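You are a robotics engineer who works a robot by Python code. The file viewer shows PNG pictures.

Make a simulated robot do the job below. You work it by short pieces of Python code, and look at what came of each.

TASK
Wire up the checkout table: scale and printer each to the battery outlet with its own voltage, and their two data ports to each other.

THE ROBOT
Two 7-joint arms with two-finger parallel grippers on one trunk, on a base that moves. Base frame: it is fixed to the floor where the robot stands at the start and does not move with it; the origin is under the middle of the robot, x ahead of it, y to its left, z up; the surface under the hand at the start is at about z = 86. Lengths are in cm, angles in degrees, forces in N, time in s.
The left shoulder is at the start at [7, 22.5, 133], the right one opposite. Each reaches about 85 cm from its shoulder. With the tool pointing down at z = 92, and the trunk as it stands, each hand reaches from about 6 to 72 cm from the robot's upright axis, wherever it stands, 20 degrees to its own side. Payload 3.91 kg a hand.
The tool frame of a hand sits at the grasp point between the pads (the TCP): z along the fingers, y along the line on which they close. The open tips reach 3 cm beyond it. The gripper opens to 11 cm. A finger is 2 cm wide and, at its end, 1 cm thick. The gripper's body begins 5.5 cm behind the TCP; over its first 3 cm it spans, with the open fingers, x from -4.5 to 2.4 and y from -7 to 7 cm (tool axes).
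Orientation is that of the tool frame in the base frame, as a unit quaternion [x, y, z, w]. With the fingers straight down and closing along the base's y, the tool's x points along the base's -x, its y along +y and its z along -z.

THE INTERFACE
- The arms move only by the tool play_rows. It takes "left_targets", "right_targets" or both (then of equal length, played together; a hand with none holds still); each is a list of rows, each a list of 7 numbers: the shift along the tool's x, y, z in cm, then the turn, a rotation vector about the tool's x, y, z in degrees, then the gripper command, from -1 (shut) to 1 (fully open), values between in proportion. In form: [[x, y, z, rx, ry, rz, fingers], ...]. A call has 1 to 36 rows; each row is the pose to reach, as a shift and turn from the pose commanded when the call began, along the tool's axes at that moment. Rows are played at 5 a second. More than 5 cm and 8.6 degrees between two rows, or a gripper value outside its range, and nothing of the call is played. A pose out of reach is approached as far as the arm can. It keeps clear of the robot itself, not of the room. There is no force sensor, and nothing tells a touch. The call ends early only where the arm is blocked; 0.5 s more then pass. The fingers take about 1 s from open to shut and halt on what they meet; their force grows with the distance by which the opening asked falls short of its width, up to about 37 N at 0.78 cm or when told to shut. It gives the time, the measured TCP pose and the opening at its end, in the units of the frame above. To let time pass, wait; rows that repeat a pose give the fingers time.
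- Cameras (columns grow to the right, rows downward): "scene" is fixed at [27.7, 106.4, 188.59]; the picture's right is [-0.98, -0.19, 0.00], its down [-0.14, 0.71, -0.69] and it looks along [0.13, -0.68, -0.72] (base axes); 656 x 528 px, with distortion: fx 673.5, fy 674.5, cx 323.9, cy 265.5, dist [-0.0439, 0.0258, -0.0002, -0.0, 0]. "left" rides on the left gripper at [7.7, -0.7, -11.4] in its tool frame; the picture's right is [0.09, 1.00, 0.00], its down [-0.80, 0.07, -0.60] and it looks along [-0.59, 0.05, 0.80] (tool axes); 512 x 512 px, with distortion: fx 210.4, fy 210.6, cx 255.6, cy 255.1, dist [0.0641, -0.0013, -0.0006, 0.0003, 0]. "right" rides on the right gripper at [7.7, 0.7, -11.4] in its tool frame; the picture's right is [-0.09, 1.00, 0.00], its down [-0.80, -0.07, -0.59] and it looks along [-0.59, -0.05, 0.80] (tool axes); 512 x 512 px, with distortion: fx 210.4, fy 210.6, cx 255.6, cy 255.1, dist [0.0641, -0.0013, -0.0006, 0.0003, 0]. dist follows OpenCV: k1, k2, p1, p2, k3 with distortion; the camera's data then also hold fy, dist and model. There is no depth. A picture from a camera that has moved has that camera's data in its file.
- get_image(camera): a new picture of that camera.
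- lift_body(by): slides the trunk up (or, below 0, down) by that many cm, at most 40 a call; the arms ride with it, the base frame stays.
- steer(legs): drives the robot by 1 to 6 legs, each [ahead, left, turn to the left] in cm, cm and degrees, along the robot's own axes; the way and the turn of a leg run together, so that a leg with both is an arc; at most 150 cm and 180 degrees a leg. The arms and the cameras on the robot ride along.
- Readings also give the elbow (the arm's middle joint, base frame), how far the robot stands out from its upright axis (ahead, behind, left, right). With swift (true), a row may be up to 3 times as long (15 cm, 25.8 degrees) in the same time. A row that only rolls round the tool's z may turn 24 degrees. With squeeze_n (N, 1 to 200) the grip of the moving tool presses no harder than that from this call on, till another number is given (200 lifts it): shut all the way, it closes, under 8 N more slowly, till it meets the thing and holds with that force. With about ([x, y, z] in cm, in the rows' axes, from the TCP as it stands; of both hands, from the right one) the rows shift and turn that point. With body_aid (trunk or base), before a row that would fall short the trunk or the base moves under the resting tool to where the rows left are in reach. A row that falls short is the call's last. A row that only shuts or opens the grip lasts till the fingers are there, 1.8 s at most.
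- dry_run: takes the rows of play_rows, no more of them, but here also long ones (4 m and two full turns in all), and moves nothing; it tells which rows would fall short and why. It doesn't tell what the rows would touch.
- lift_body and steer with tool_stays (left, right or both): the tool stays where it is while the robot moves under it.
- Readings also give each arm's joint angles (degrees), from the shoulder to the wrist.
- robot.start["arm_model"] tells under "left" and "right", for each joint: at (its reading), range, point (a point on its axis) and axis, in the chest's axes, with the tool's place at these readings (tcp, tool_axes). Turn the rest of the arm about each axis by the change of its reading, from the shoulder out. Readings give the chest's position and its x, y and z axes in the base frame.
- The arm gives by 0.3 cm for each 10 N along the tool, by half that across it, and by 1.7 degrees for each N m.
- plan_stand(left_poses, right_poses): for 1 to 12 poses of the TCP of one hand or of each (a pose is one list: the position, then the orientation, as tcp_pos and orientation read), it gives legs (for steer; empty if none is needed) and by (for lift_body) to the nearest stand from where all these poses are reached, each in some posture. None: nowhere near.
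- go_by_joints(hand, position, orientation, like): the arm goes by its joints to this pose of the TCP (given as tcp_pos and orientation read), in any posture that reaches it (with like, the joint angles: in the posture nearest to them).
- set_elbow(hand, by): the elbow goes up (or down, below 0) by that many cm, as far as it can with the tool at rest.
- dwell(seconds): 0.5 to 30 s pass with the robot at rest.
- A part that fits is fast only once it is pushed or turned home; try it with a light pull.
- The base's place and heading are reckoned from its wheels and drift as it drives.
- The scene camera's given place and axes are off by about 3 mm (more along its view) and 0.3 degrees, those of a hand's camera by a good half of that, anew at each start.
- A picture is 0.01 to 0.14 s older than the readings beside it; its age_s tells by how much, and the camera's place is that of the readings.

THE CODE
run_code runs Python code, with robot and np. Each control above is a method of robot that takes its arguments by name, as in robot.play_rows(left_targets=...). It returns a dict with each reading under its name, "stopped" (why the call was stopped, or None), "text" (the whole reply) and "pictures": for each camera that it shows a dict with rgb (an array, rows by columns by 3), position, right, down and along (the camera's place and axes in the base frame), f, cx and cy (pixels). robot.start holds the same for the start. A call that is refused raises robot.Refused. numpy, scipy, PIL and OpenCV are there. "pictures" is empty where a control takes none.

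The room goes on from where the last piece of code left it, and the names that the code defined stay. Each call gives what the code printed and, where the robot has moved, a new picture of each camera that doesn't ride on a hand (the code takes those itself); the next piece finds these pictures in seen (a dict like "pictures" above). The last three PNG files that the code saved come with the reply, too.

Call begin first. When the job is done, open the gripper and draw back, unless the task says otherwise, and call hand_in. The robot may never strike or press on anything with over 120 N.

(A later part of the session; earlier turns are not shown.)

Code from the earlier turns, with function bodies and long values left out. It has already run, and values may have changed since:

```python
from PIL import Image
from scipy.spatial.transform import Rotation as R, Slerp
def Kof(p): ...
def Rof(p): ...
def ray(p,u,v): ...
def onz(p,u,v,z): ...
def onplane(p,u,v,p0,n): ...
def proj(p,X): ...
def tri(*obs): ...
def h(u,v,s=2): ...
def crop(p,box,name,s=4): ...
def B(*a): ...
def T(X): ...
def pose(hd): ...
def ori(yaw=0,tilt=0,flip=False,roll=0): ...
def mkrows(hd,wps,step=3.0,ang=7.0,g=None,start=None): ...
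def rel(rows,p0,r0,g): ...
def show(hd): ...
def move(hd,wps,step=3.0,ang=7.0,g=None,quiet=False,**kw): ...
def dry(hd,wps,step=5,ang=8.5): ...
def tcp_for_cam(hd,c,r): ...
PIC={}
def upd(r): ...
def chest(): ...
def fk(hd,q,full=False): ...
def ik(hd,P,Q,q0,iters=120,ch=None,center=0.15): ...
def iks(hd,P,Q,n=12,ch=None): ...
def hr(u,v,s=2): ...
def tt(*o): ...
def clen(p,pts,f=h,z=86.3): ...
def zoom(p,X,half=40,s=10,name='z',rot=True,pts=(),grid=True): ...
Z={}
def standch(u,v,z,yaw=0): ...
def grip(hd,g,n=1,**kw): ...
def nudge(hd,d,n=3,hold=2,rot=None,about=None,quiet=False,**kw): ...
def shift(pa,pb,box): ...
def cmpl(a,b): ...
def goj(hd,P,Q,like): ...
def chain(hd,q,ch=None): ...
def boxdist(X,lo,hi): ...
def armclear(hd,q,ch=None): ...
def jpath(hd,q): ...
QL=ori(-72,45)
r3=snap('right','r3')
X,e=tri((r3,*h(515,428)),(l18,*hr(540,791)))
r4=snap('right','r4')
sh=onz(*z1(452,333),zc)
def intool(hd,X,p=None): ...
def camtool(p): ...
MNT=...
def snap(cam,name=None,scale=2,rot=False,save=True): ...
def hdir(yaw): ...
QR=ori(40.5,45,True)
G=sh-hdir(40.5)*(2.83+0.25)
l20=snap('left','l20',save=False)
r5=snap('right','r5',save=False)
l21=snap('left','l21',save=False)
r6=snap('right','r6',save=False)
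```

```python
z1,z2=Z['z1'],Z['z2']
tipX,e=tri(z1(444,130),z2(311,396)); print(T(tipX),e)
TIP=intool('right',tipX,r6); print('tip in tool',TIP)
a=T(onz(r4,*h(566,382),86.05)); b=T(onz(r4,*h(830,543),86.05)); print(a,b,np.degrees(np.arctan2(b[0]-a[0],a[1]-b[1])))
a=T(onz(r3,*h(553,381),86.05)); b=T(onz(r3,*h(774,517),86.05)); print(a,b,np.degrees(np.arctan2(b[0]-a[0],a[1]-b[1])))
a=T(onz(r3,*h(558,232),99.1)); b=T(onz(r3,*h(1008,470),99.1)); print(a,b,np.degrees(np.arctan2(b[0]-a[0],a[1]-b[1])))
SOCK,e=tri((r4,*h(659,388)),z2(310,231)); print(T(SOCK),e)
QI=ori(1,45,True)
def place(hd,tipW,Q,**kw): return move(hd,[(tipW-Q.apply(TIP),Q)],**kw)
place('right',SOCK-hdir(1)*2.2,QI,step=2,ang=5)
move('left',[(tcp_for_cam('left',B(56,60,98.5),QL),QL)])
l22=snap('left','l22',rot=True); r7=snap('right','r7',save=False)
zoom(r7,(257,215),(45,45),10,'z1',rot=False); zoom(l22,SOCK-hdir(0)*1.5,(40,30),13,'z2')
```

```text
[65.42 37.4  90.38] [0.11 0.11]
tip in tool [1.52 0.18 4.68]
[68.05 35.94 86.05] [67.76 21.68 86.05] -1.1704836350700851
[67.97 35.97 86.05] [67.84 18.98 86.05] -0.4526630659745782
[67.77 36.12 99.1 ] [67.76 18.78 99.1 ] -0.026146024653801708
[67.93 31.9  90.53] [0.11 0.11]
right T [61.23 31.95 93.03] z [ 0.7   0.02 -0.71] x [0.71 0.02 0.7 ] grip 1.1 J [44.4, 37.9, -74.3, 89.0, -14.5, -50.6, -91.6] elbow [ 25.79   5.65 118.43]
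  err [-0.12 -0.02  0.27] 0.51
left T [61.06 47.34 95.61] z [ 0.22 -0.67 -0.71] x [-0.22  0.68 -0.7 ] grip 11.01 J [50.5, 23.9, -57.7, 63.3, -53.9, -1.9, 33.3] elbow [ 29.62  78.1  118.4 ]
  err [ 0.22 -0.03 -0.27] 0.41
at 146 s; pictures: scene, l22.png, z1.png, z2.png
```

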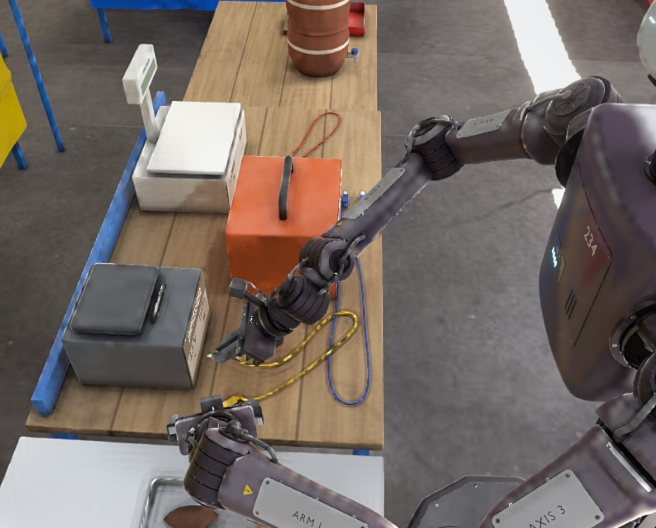

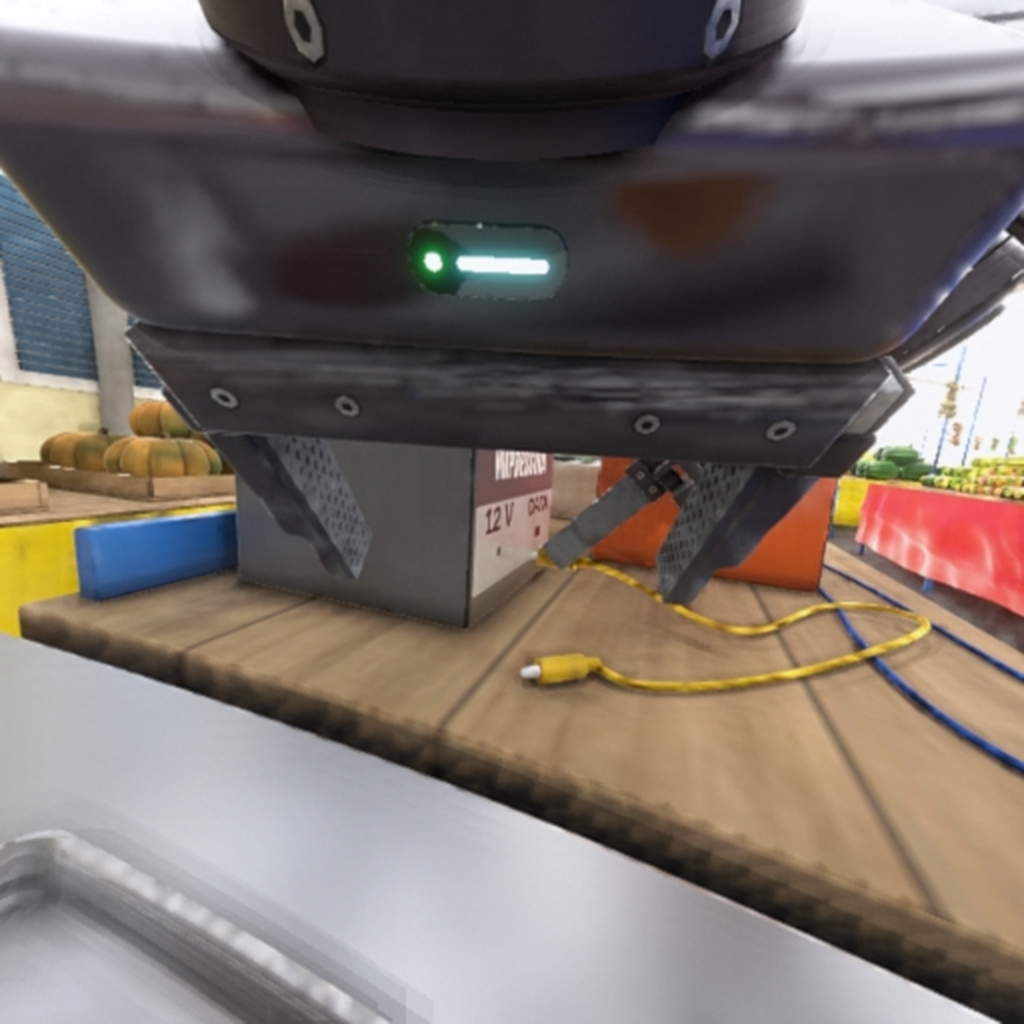

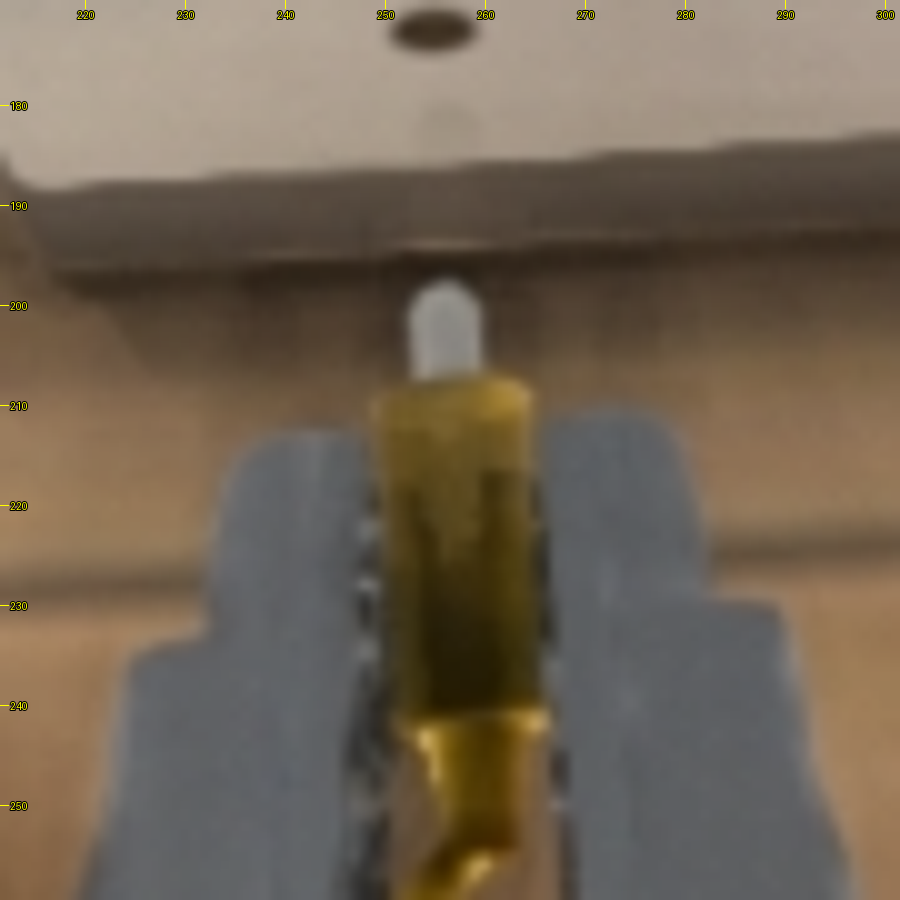

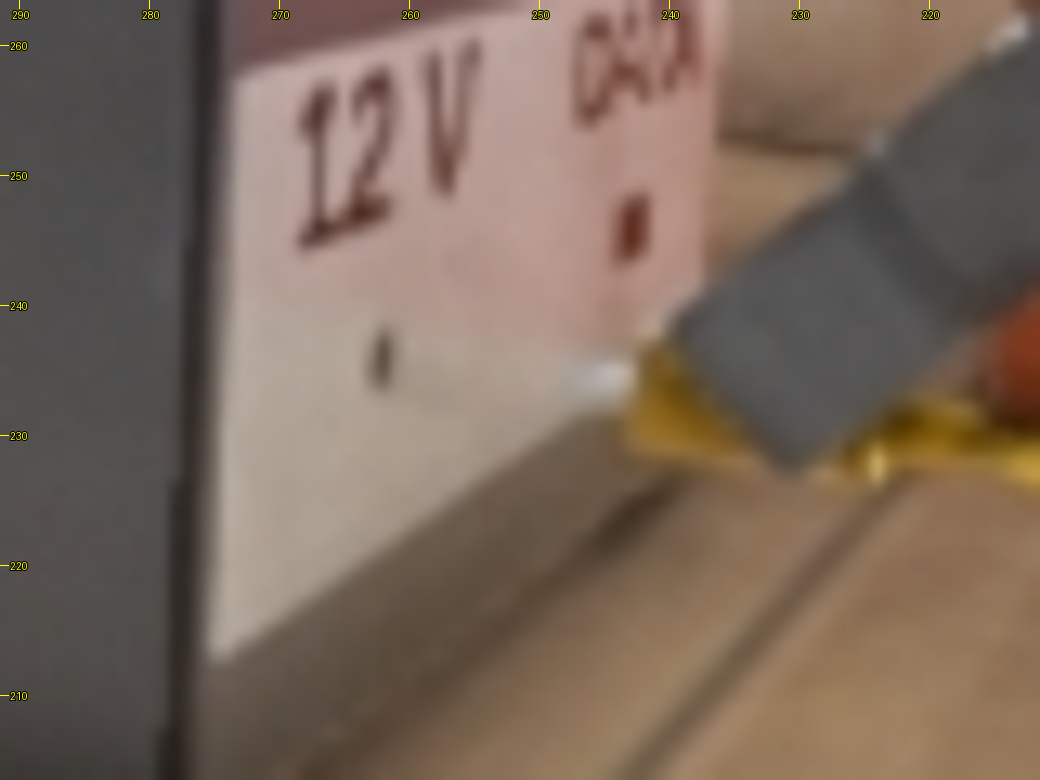

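```python
from PIL import ImageDraw
def blob(p,uv,half=7,dark=True):
    g=p['rgb'].astype(float).mean(2); u,v=int(round(uv[0])),int(round(uv[1])); hx,hy=(half,half) if np.isscalar(half) else half
    w=g[v-hy:v+hy+1,u-hx:u+hx+1]; bg=np.median(np.r_[w[0],w[-1],w[:,0],w[:,-1]]); m=(bg-w) if dark else (w-bg)
    m=np.clip(m-0.3*m.max(),0,None); yy,xx=np.mgrid[-hy:hy+1,-hx:hx+1]
    return p,u+(m*xx).sum()/m.sum(),v+(m*yy).sum()/m.sum()
def model_lines(tip,d,kind='round',p=None,up=np.array([0,0,1.])):
    d=d/np.linalg.norm(d); L=[]
    if kind=='round':
        n=np.cross(d,tip-p['position']); n/=np.linalg.norm(n); m=np.cross(n,d)
        for a,b,r in [(0.15,0.97,0.28),(0.97,3.63,0.64)]:
            for s in(1,-1): L.append([tip-d*a+n*r*s,tip-d*b+n*r*s])
            for c in (a,b): L.append([tip-d*c+r*(n*np.cos(t)+m*np.sin(t)) for t in np.linspace(0,2*np.pi,17)])
        L.append([tip+d*4,tip-d*4.7])
    else:
        n=np.cross(up,d); n/=np.linalg.norm(n); m=np.cross(d,n)
        for a,b,w,hh in kind:
            C=[n*w/2*s+m*hh/2*t for s,t in((1,1),(1,-1),(-1,-1),(-1,1),(1,1))]
            for c in C[:4]: L.append([tip-d*a+c,tip-d*b+c])
            for k in(a,b): L.append([tip-d*k+c for c in C])
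        L.append([tip+d*4,tip-d*5])
    return L
def overlay(p,X,L,half,s,name,rot):
    back=zoom(p,X,half,s,name,rot); im=Image.open(name+'.png'); dr=ImageDraw.Draw(im)
    _,ua,va=back(0,0); _,ub,vb=back(1,1)
    for l in L:
        uv=proj(p,np.array(l)); dr.line([((u-ua)/(ub-ua),(v-va)/(vb-va)) for u,v in uv],fill=(0,255,0),width=1)
    im.save(name+'.png')
z1,z2=Z['z1'],Z['z2']
sr=blob(r7,z1(435,31)[1:],(7,5)); sl=blob(l22,z2(382,360)[1:],(4,5)); print(sr[1:],sl[1:])
SOCK,e=tri(sr,sl); tipX,e2=tri(z1(445,281),z2(566,378)); print(T(SOCK),e,T(tipX),e2,'delta',T(SOCK-tipX))
a=T(onz(*z1(445,281),tipX[2])); b=T(onz(*z1(473,718),tipX[2])); print('plug yaw',np.degrees(np.arctan2(a[1]-b[1],a[0]-b[0])))
a=T(onz(*z1(40,188),87.6)); b=T(onz(*z1(898,132),87.6)); print('face yaw',np.degrees(np.arctan2(b[0]-a[0],a[1]-b[1])),a,b)
overlay(l22,tipX,model_lines(tipX,hdir(0),p=l22),(32,22),16,'z2',True)
```

```text
(np.float64(254.88118851798097), np.float64(172.57224641186906)) (np.float64(262.0656976266732), np.float64(235.76504886260983))
[67.81 31.97 90.56] [0.12 0.12] [65.64 31.95 90.7 ] [0.1 0.1] delta [ 2.18  0.02 -0.14]
plug yaw 1.2726507787030499
face yaw -0.1055627317267163 [68.04 35.89 87.6 ] [68.02 27.79 87.6 ]
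at 146 s; pictures: z2.png
```

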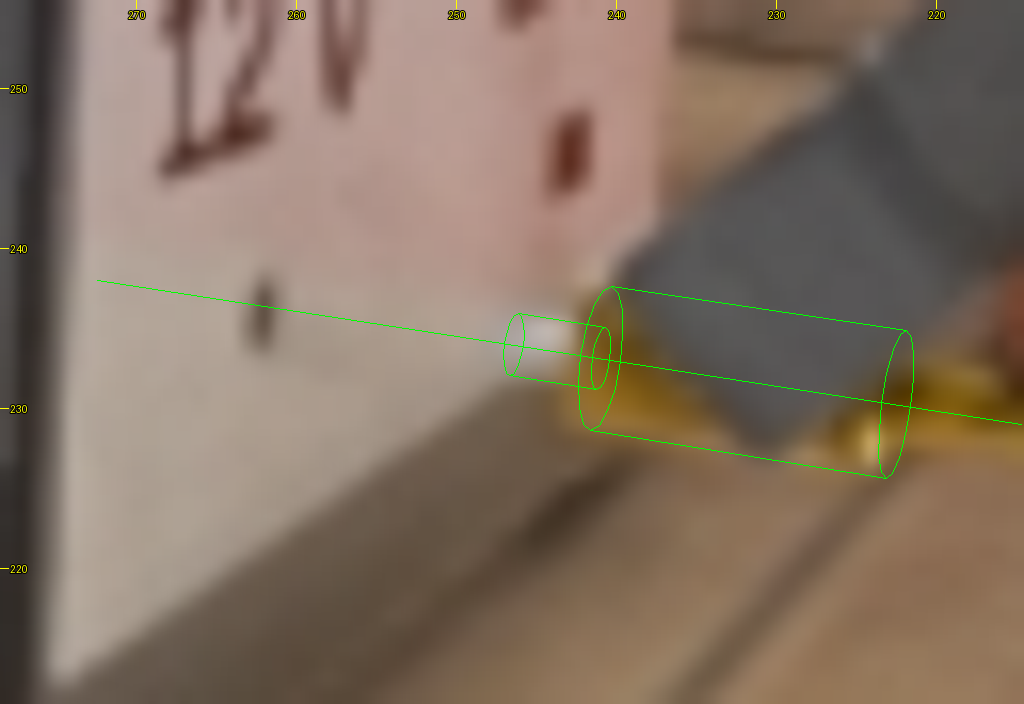

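```python
nudge('right',[1.65,0.02,-0.1],rot=[0,0,-1.3],about=tipX,n=3,hold=3)
l23=snap('left','l23',save=False); r8=snap('right','r8',save=False)
zoom(r8,(257,205),(30,25),15,'z1',rot=False); zoom(l23,SOCK-hdir(0)*1.0,(28,20),16,'z2')
```

```text
nudge right [ 1.65  0.02 -0.1 ] moved [ 1.64  0.16 -0.03] now [62.88 32.14 93.01] z [ 0.71  0.   -0.71] grip 1.1
at 147 s; pictures: scene, z1.png, z2.png
```

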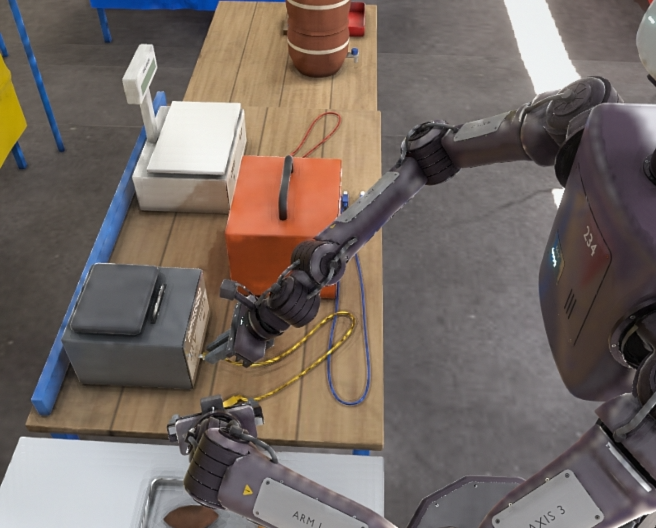

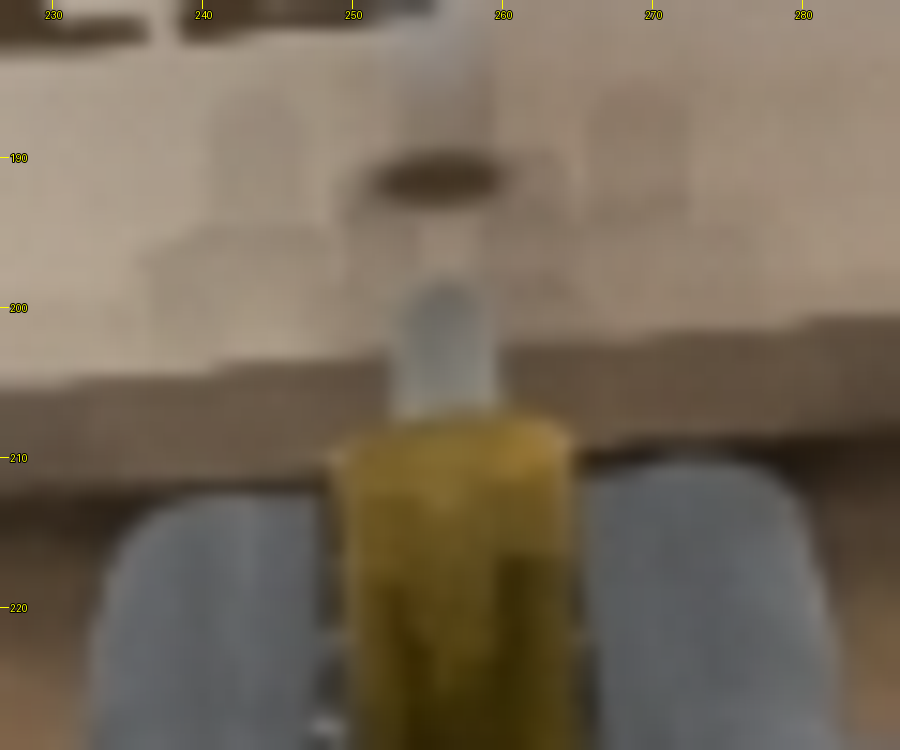

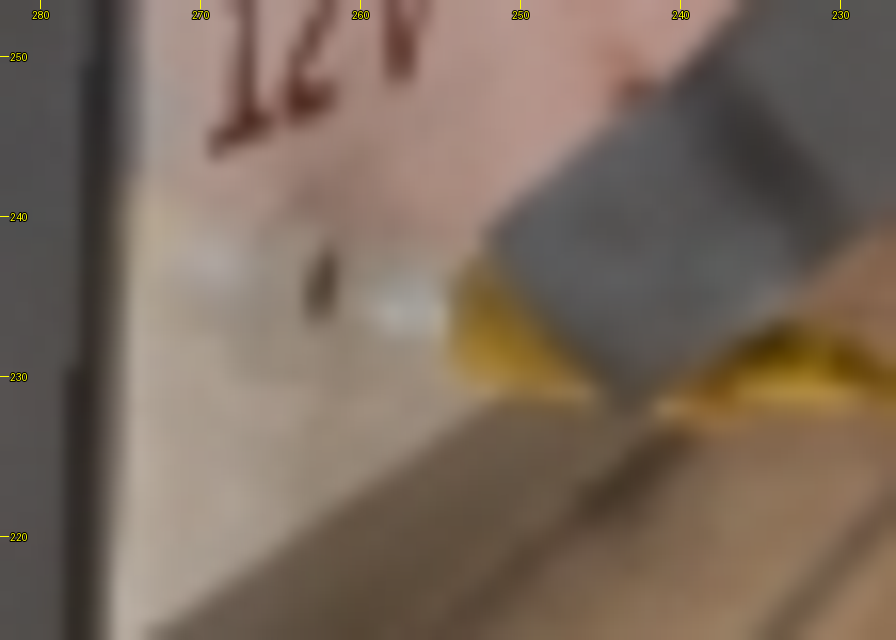

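```python
def watch(tag,pa,box,cam='left'):
    pb=snap(cam,tag,save=False); print(tag,'device shift px',shift(pa,pb,box)); return pb
nudge('right',[0.2,0,0.08],n=1,hold=2)
nudge('right',[0.8,0,0],n=4,hold=2)
l24=watch('l24',l23,(268,195,300,275)); r9=snap('right','r9',save=False)
zoom(r9,(257,205),(30,25),15,'z1',rot=False); zoom(l24,SOCK-hdir(0)*1.0,(28,20),16,'z2')
```

```text
nudge right [0.2  0.   0.08] moved [0.27 0.07 0.05] now [63.15 32.21 93.06] z [ 0.71  0.   -0.71] grip 1.1
nudge right [0.8 0.  0. ] moved [ 0.63 -0.02 -0.08] now [63.78 32.19 92.98] z [ 0.7   0.   -0.71] grip 1.1
l24 device shift px (array([ 0.49, -0.25]), 0.991)
at 149 s; pictures: scene, z1.png, z2.png
```

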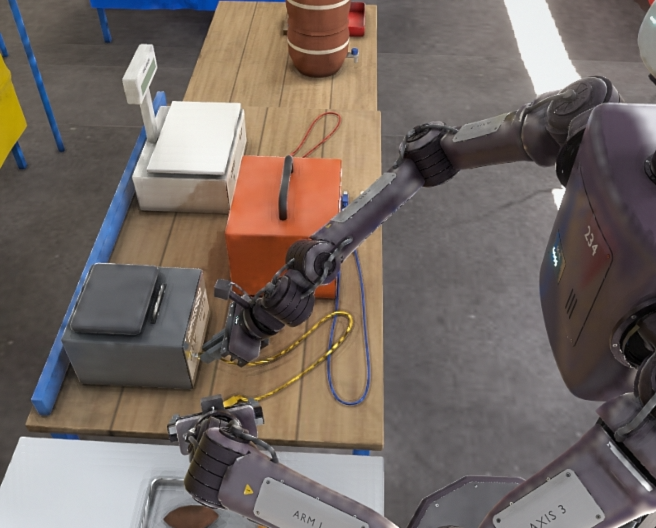

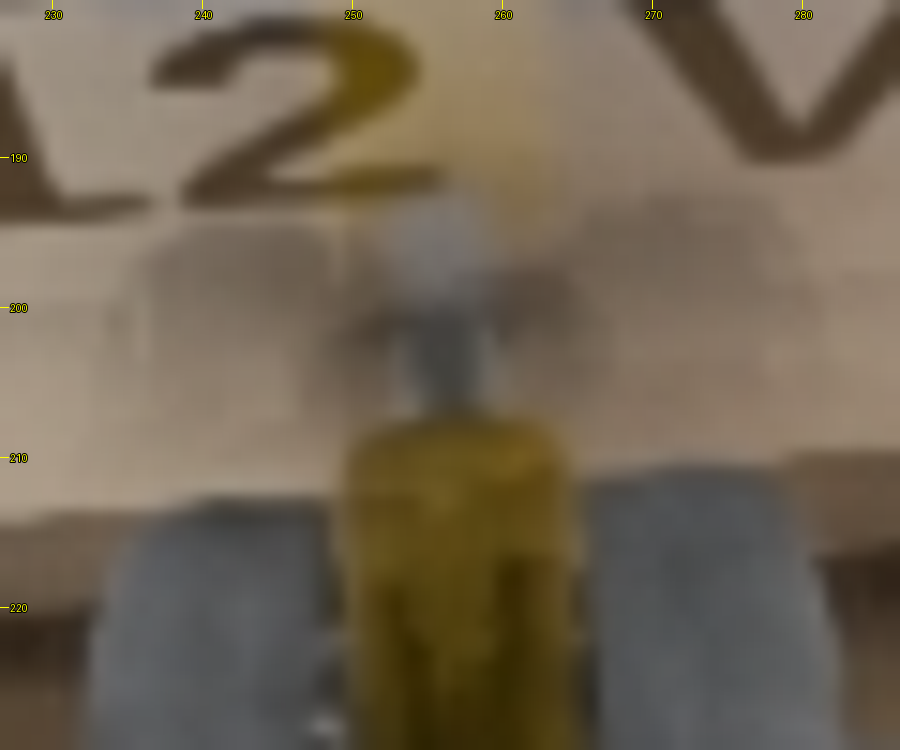

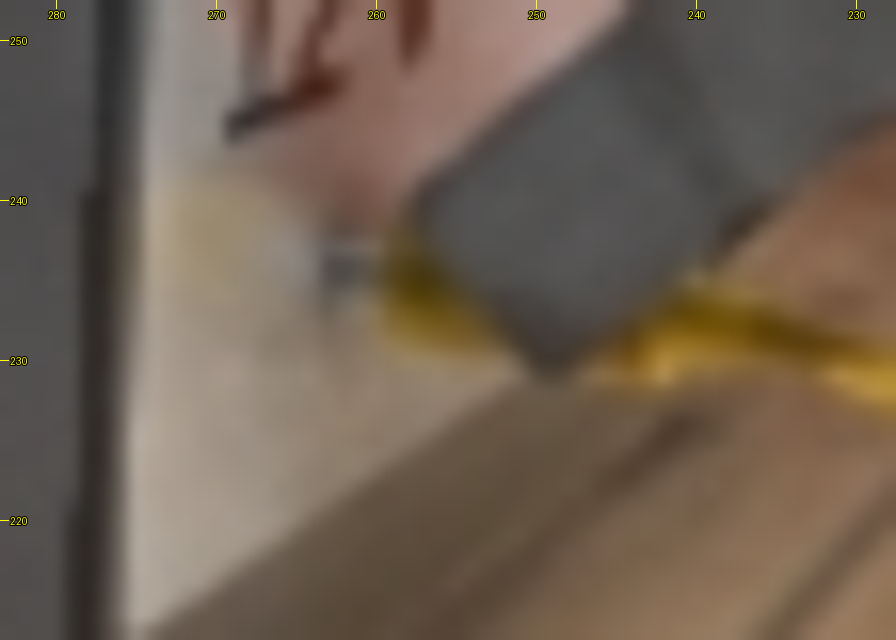

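```python
def strip(ims,name):
    ims=[Image.open(i+'.png') for i in ims]; W=sum(i.width for i in ims); H=max(i.height for i in ims); o=Image.new('RGB',(W,H)); x=0
    for i in ims: o.paste(i,(x,0)); x+=i.width
    o.save(name+'.png')
import os
os.makedirs('tmp',exist_ok=True)
def zim(p,X,half,s,rot):
    uv=np.array(X,float) if len(X)==2 else proj(p,X); hx,hy=half
    u0,v0=int(round(uv[0]))-hx,int(round(uv[1]))-hy
    im=Image.fromarray(p['rgb']).crop((u0,v0,u0+2*hx,v0+2*hy)).resize((2*hx*s,2*hy*s),Image.BICUBIC)
    return np.array(im.rotate(180) if rot else im)
rows=[]
for i in range(2):
    nudge('right',[0.5,0,0],n=2,hold=3)
    l25=watch('l25',l23,(268,195,300,275)); r10=snap('right','r10',save=False)
    rows.append(np.hstack([zim(r10,(257,205),(30,22),10,False),zim(l25,(258,235),(30,22),10,True)]))
Image.fromarray(np.vstack(rows)).save('z1.png')
```

```text
nudge right [ 0.5 -0.   0. ] moved [ 0.16  0.02 -0.1 ] now [63.95 32.2  92.88] z [ 0.7  -0.01 -0.71] grip 1.1
l25 device shift px (array([ 0.97, -0.62]), 0.986)
nudge right [ 0.5 -0.   0. ] moved [ 0.63 -0.05  0.17] now [64.57 32.15 93.05] z [ 0.7  -0.   -0.72] grip 1.1
l25 device shift px (array([ 0.88, -0.8 ]), 0.981)
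at 152 s; pictures: scene, z1.png
```

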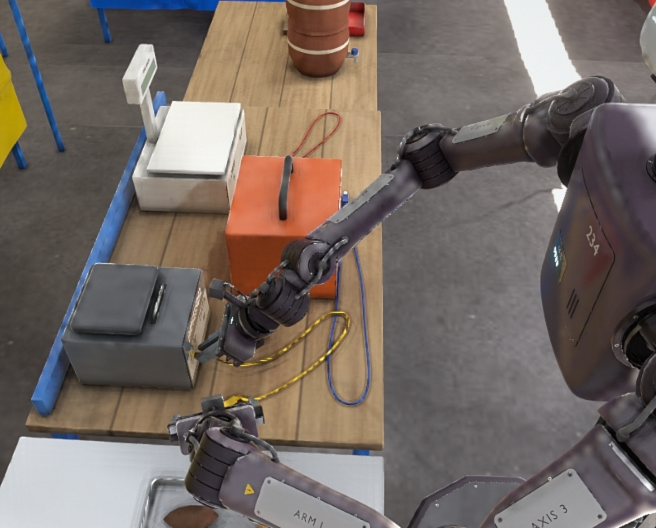

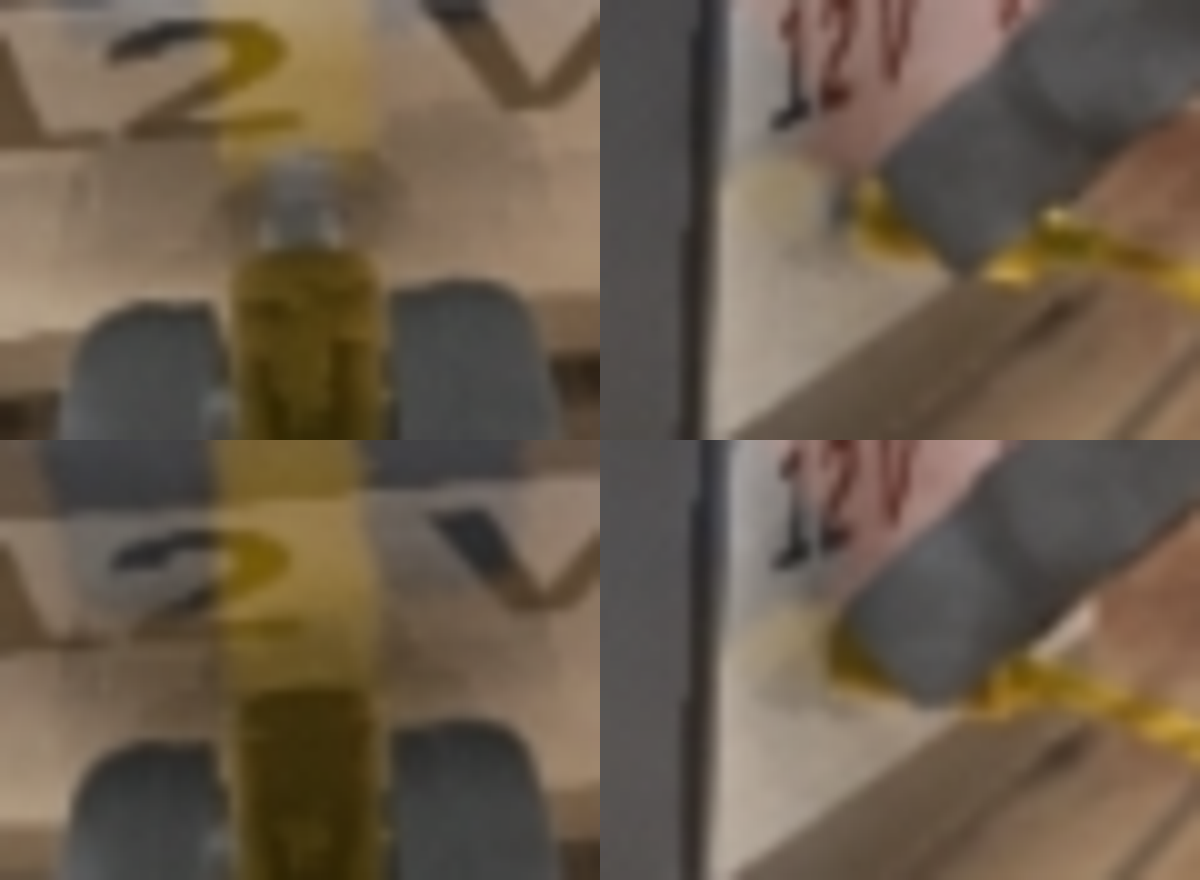

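```python
def pair(hd,ob,uo,Xo,rows,s=10,half=(30,22)):
    a=snap(hd,'a',save=False); b=snap(ob,'b',save=False)
    rows.append(np.hstack([zim(a,uo,half,s,False),zim(b,Xo,half,s,True)])); return a,b
rows=[]
nudge('right',[0.3,0,0],n=1,hold=3); a,b=pair('right','left',(257,205),(258,235),rows); print(shift(l23,b,(268,195,300,275)))
nudge('right',[-0.65,0,0],n=2,hold=2); a,b=pair('right','left',(257,205),(258,235),rows); print(shift(l23,b,(268,195,300,275)))
grip('right',-1,2,squeeze_n=3)
nudge('right',[-0.6,0,0],n=4,hold=2); a,b=pair('right','left',(257,205),(258,235),rows); print(shift(l23,b,(268,195,300,275)))
Image.fromarray(np.vstack(rows)).save('z1.png')
```

```text
nudge right [0.3 0.  0. ] moved [0.02 0.01 0.01] now [64.6  32.16 93.06] z [ 0.69 -0.   -0.72] grip 1.1
(array([ 1.36, -0.89]), 0.975)
nudge right [-0.65 -0.    0.  ] moved [-0.02  0.   -0.03] now [64.58 32.16 93.03] z [ 0.7  -0.   -0.71] grip 1.1
(array([ 0.3 , -0.38]), 0.98)
grip right 1.2 None
nudge right [-0.6 -0.   0. ] moved [-0.21 -0.04  0.  ] now [64.39 32.1  93.02] z [ 0.71  0.   -0.7 ] grip 1.21
(array([-0.13, -0.05]), 0.97)
at 156 s; pictures: scene, z1.png
```

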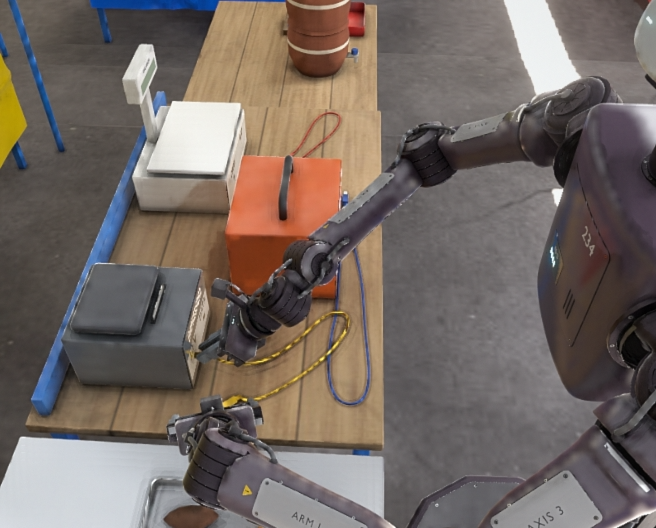

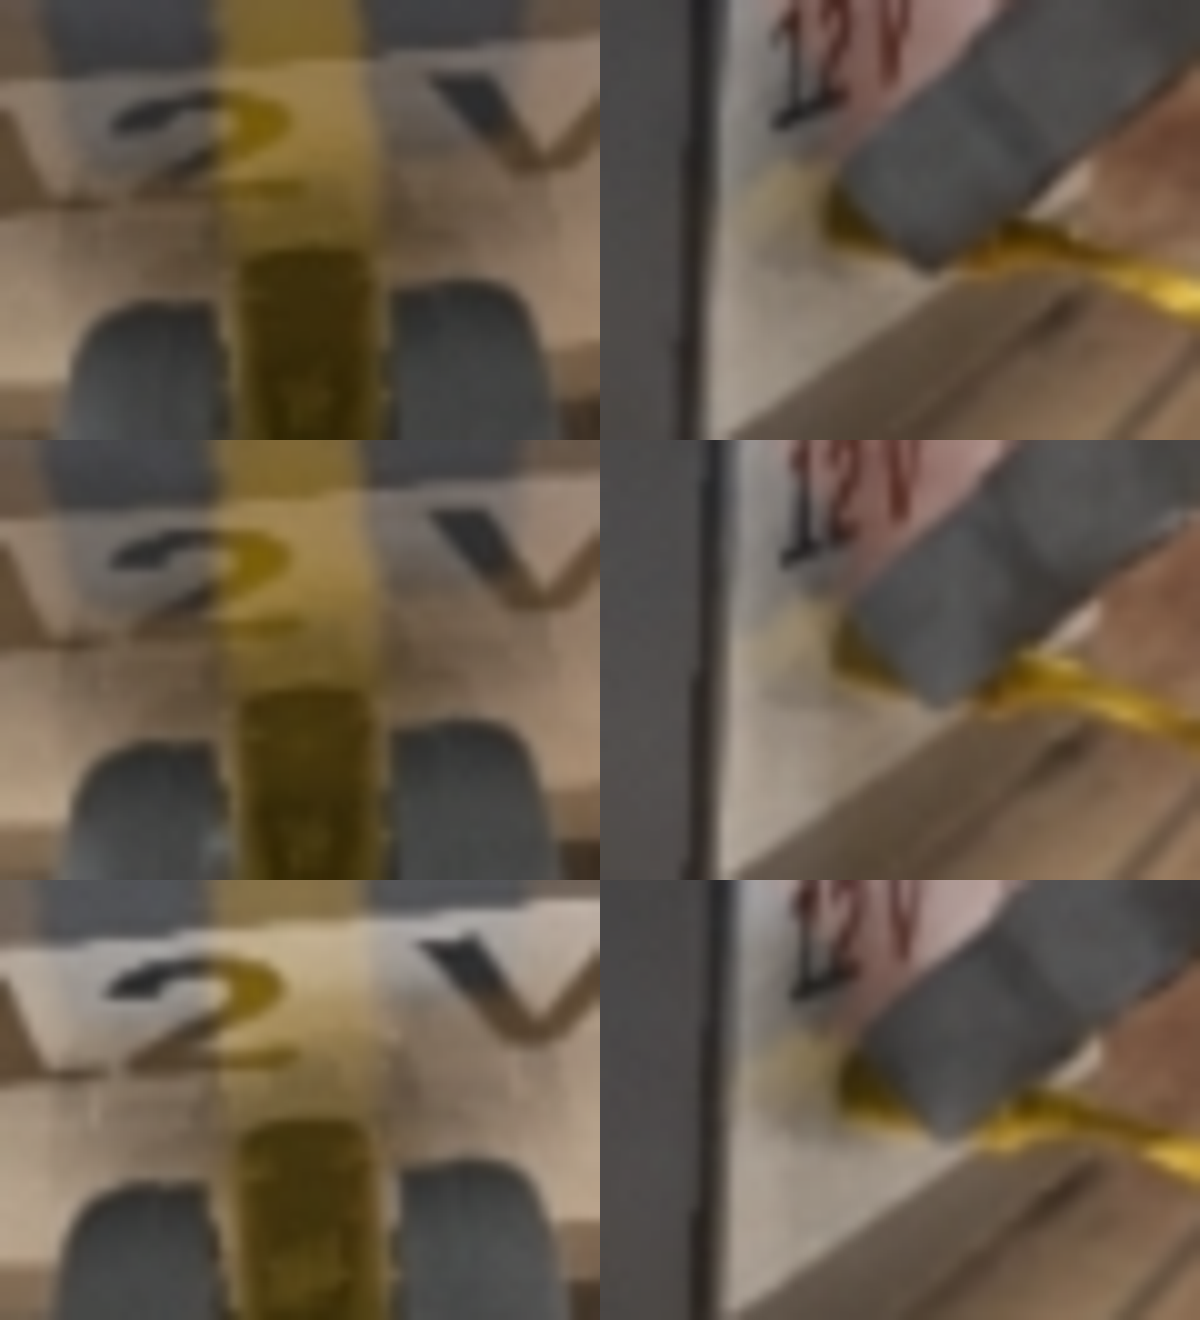

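```python
grip('right',-0.4,2,squeeze_n=200)
nudge('right',[-2,0,4],n=3,hold=0)
move('right',[(B(50,28,104),ori(30,35,True))],g=-0.4)
r11=snap('right','r11'); l26=snap('left','l26',rot=True)
```

```text
grip right 3.31 None
nudge right [-2.  0.  4.] moved [-1.92 -0.13  4.21] now [62.07 32.1  97.07] z [ 0.7   0.   -0.71] grip 3.31
right T [ 49.81  28.3  103.84] z [ 0.5   0.28 -0.82] x [0.71 0.41 0.57] grip 3.31 J [44.4, 61.9, -57.5, 119.4, -53.9, -30.9, -84.7] elbow [ 19.7   -3.12 125.23]
  err [-0.19  0.3  -0.16] 0.36
at 160 s; pictures: scene, r11.png, l26.png
```

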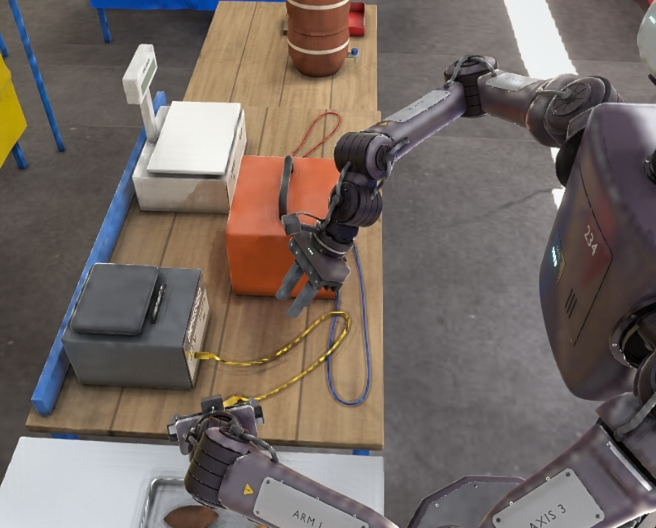

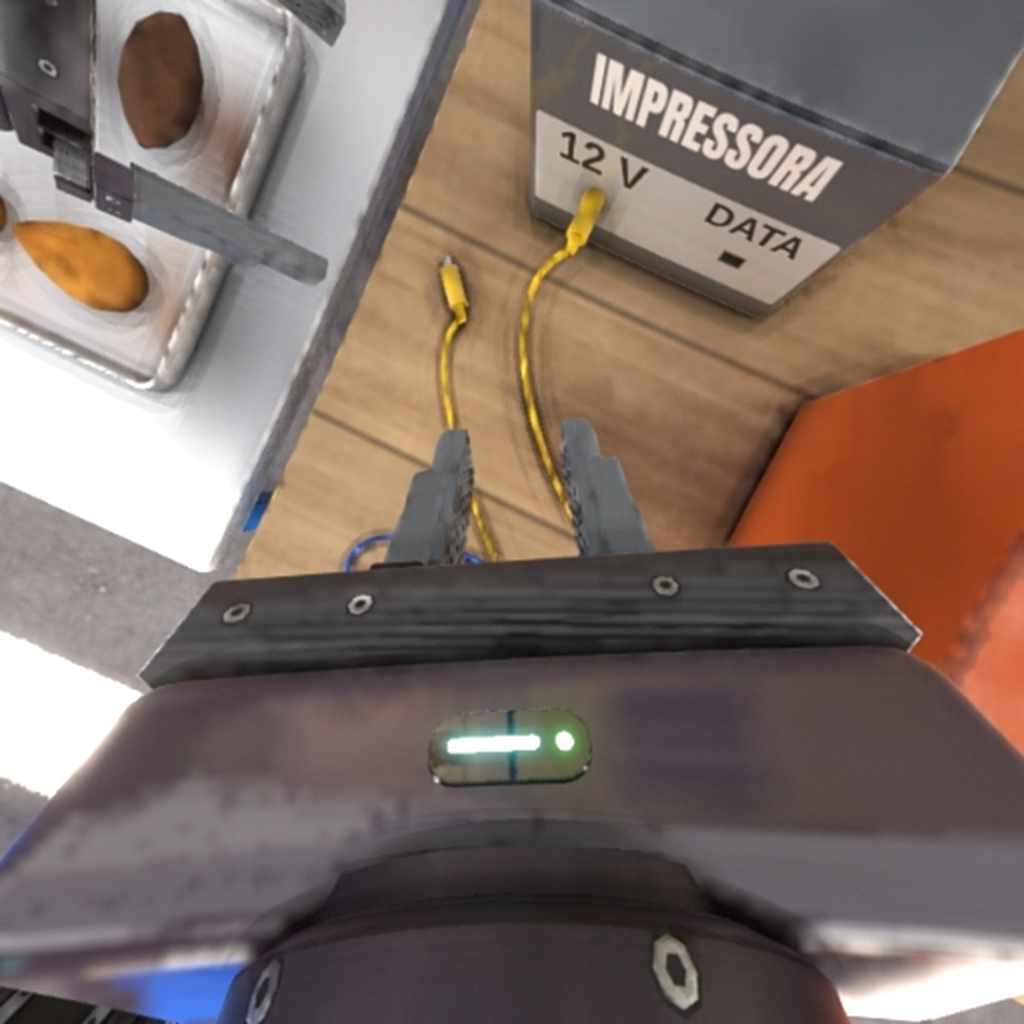

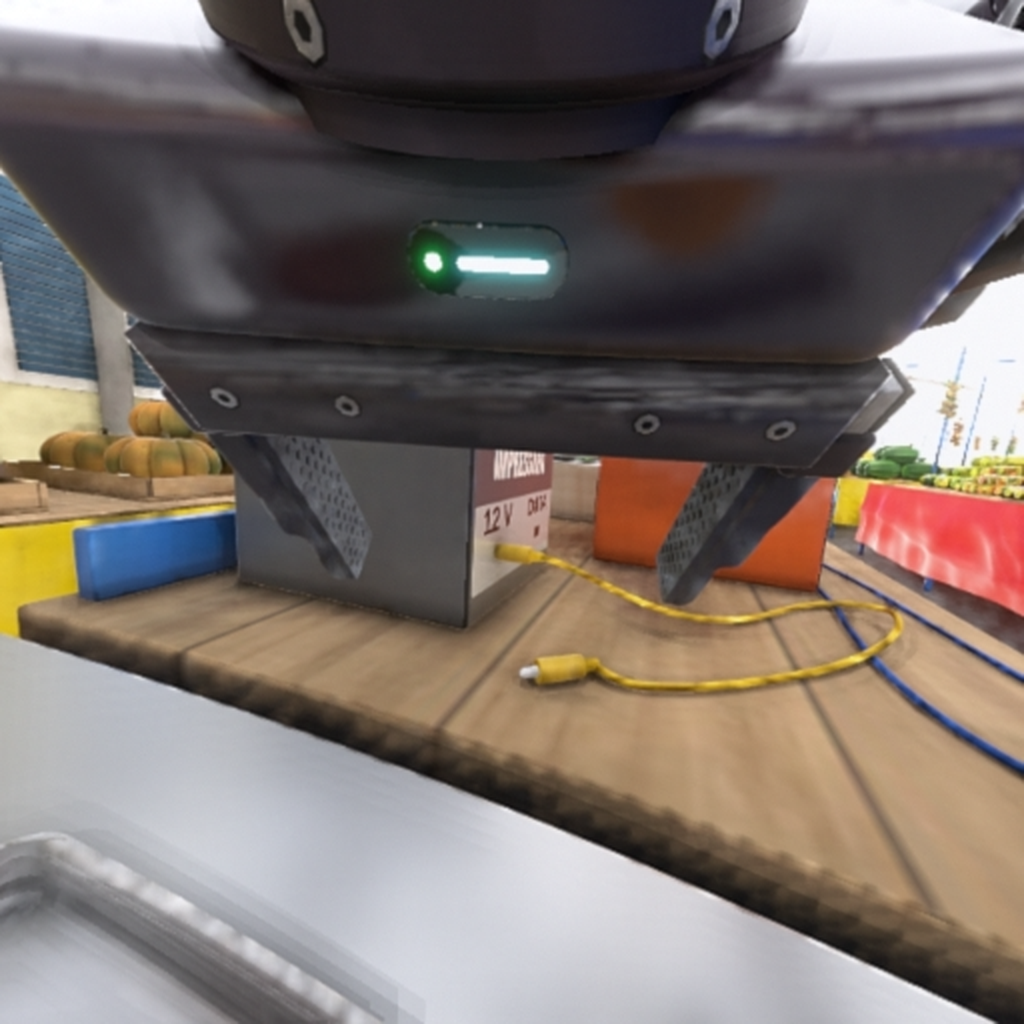

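```python
move('left',[(tcp_for_cam('left',B(52,66,108),QL),QL)],quiet=True)
QP=ori(45,20,True)
move('right',[(B(50,24.5,97),QP)],g=-0.55)
r12=snap('right','r12')
```

```text
right T [50.05 24.3  96.83] z [ 0.25  0.25 -0.94] x [0.66 0.66 0.35] grip 2.5 J [47.7, 56.6, -62.1, 102.5, -63.7, -20.3, -103.1] elbow [ 21.98  -1.68 123.98]
  err [ 0.05 -0.2  -0.17] 0.63
at 163 s; pictures: scene, r12.png
```

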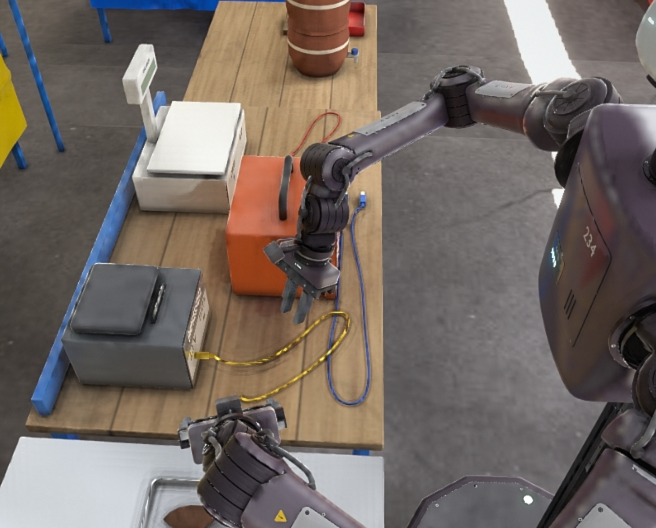

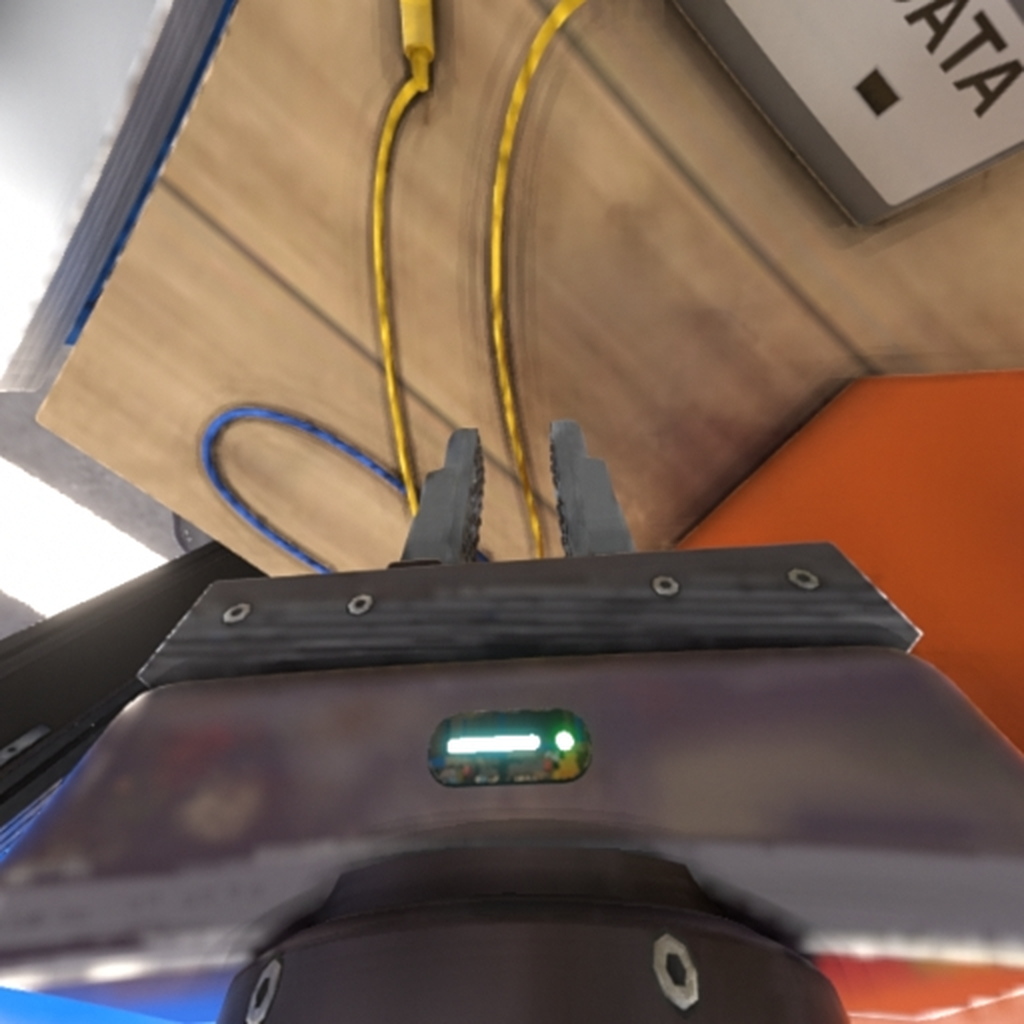

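```python
c1=onz(r12,*h(516,440),86.3); c2=onz(r12,*h(530,500),86.3); d=T(c1-c2); yw=np.degrees(np.arctan2(d[1],d[0])); print(T(c1),yw)
QP=ori(47,20,True); G=c1.copy(); G[2]=89.25
move('right',[(G+[0,0,2],QP),(G,QP)],step=1.5)
grip('right',-1,2,squeeze_n=12)
nudge('right',[0,0,3.5],n=3,hold=0)
r13=snap('right','r13')
```

```text
[50.42 24.71 86.3 ] 53.56893518766124
right T [50.47 24.76 89.42] z [ 0.23  0.25 -0.94] x [0.64 0.69 0.34] grip 2.5 J [43.7, 51.0, -66.6, 91.6, -54.7, -20.6, -113.8] elbow [ 22.65  -0.04 121.26]
  err [0.05 0.05 0.17] 0.46
grip right 0.3 None
nudge right [0.  0.  3.5] moved [-0.    0.04  3.47] now [50.45 24.85 92.91] z [ 0.23  0.25 -0.94] grip 0.3
at 169 s; pictures: scene, r13.png
```

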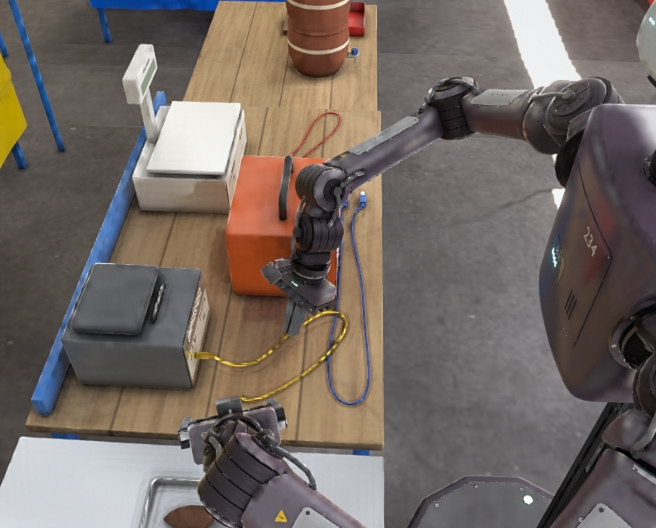

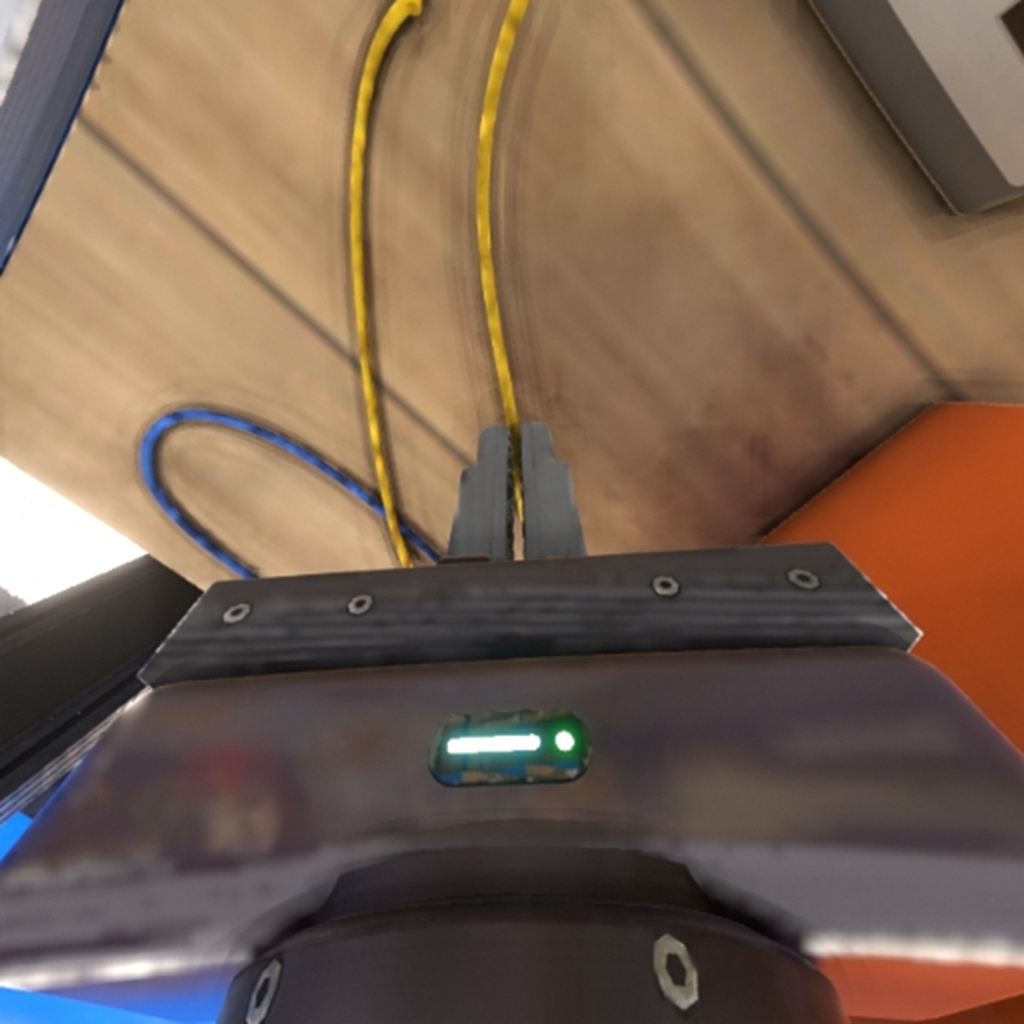

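```python
move('right',[(B(50.5,27,95),ori(38,20,True)),(B(49.8,35,94),ori(5,20,True)),(B(49.6,35,90),ori(5,20,True))],step=1.2,ang=4)
grip('right',-0.55,2,squeeze_n=200)
move('right',[(B(48,35,104),ori(5,25,True))])
```

```text
right T [49.65 35.03 90.03] z [ 0.34  0.03 -0.94] x [0.94 0.08 0.34] grip 0.3 J [43.3, 33.5, -67.7, 93.5, -62.1, -50.4, -60.0] elbow [ 26.39   7.28 116.81]
  err [0.05 0.03 0.03] 0.27
grip right 2.52 None
right T [ 47.94  34.97 104.04] z [ 0.42  0.03 -0.91] x [0.9  0.08 0.42] grip 2.52 J [68.3, 37.9, -78.3, 113.4, -84.3, -40.0, -25.0] elbow [ 31.14   6.03 126.73]
  err [-0.06 -0.03  0.04] 0.29
at 175 s; pictures: scene
```

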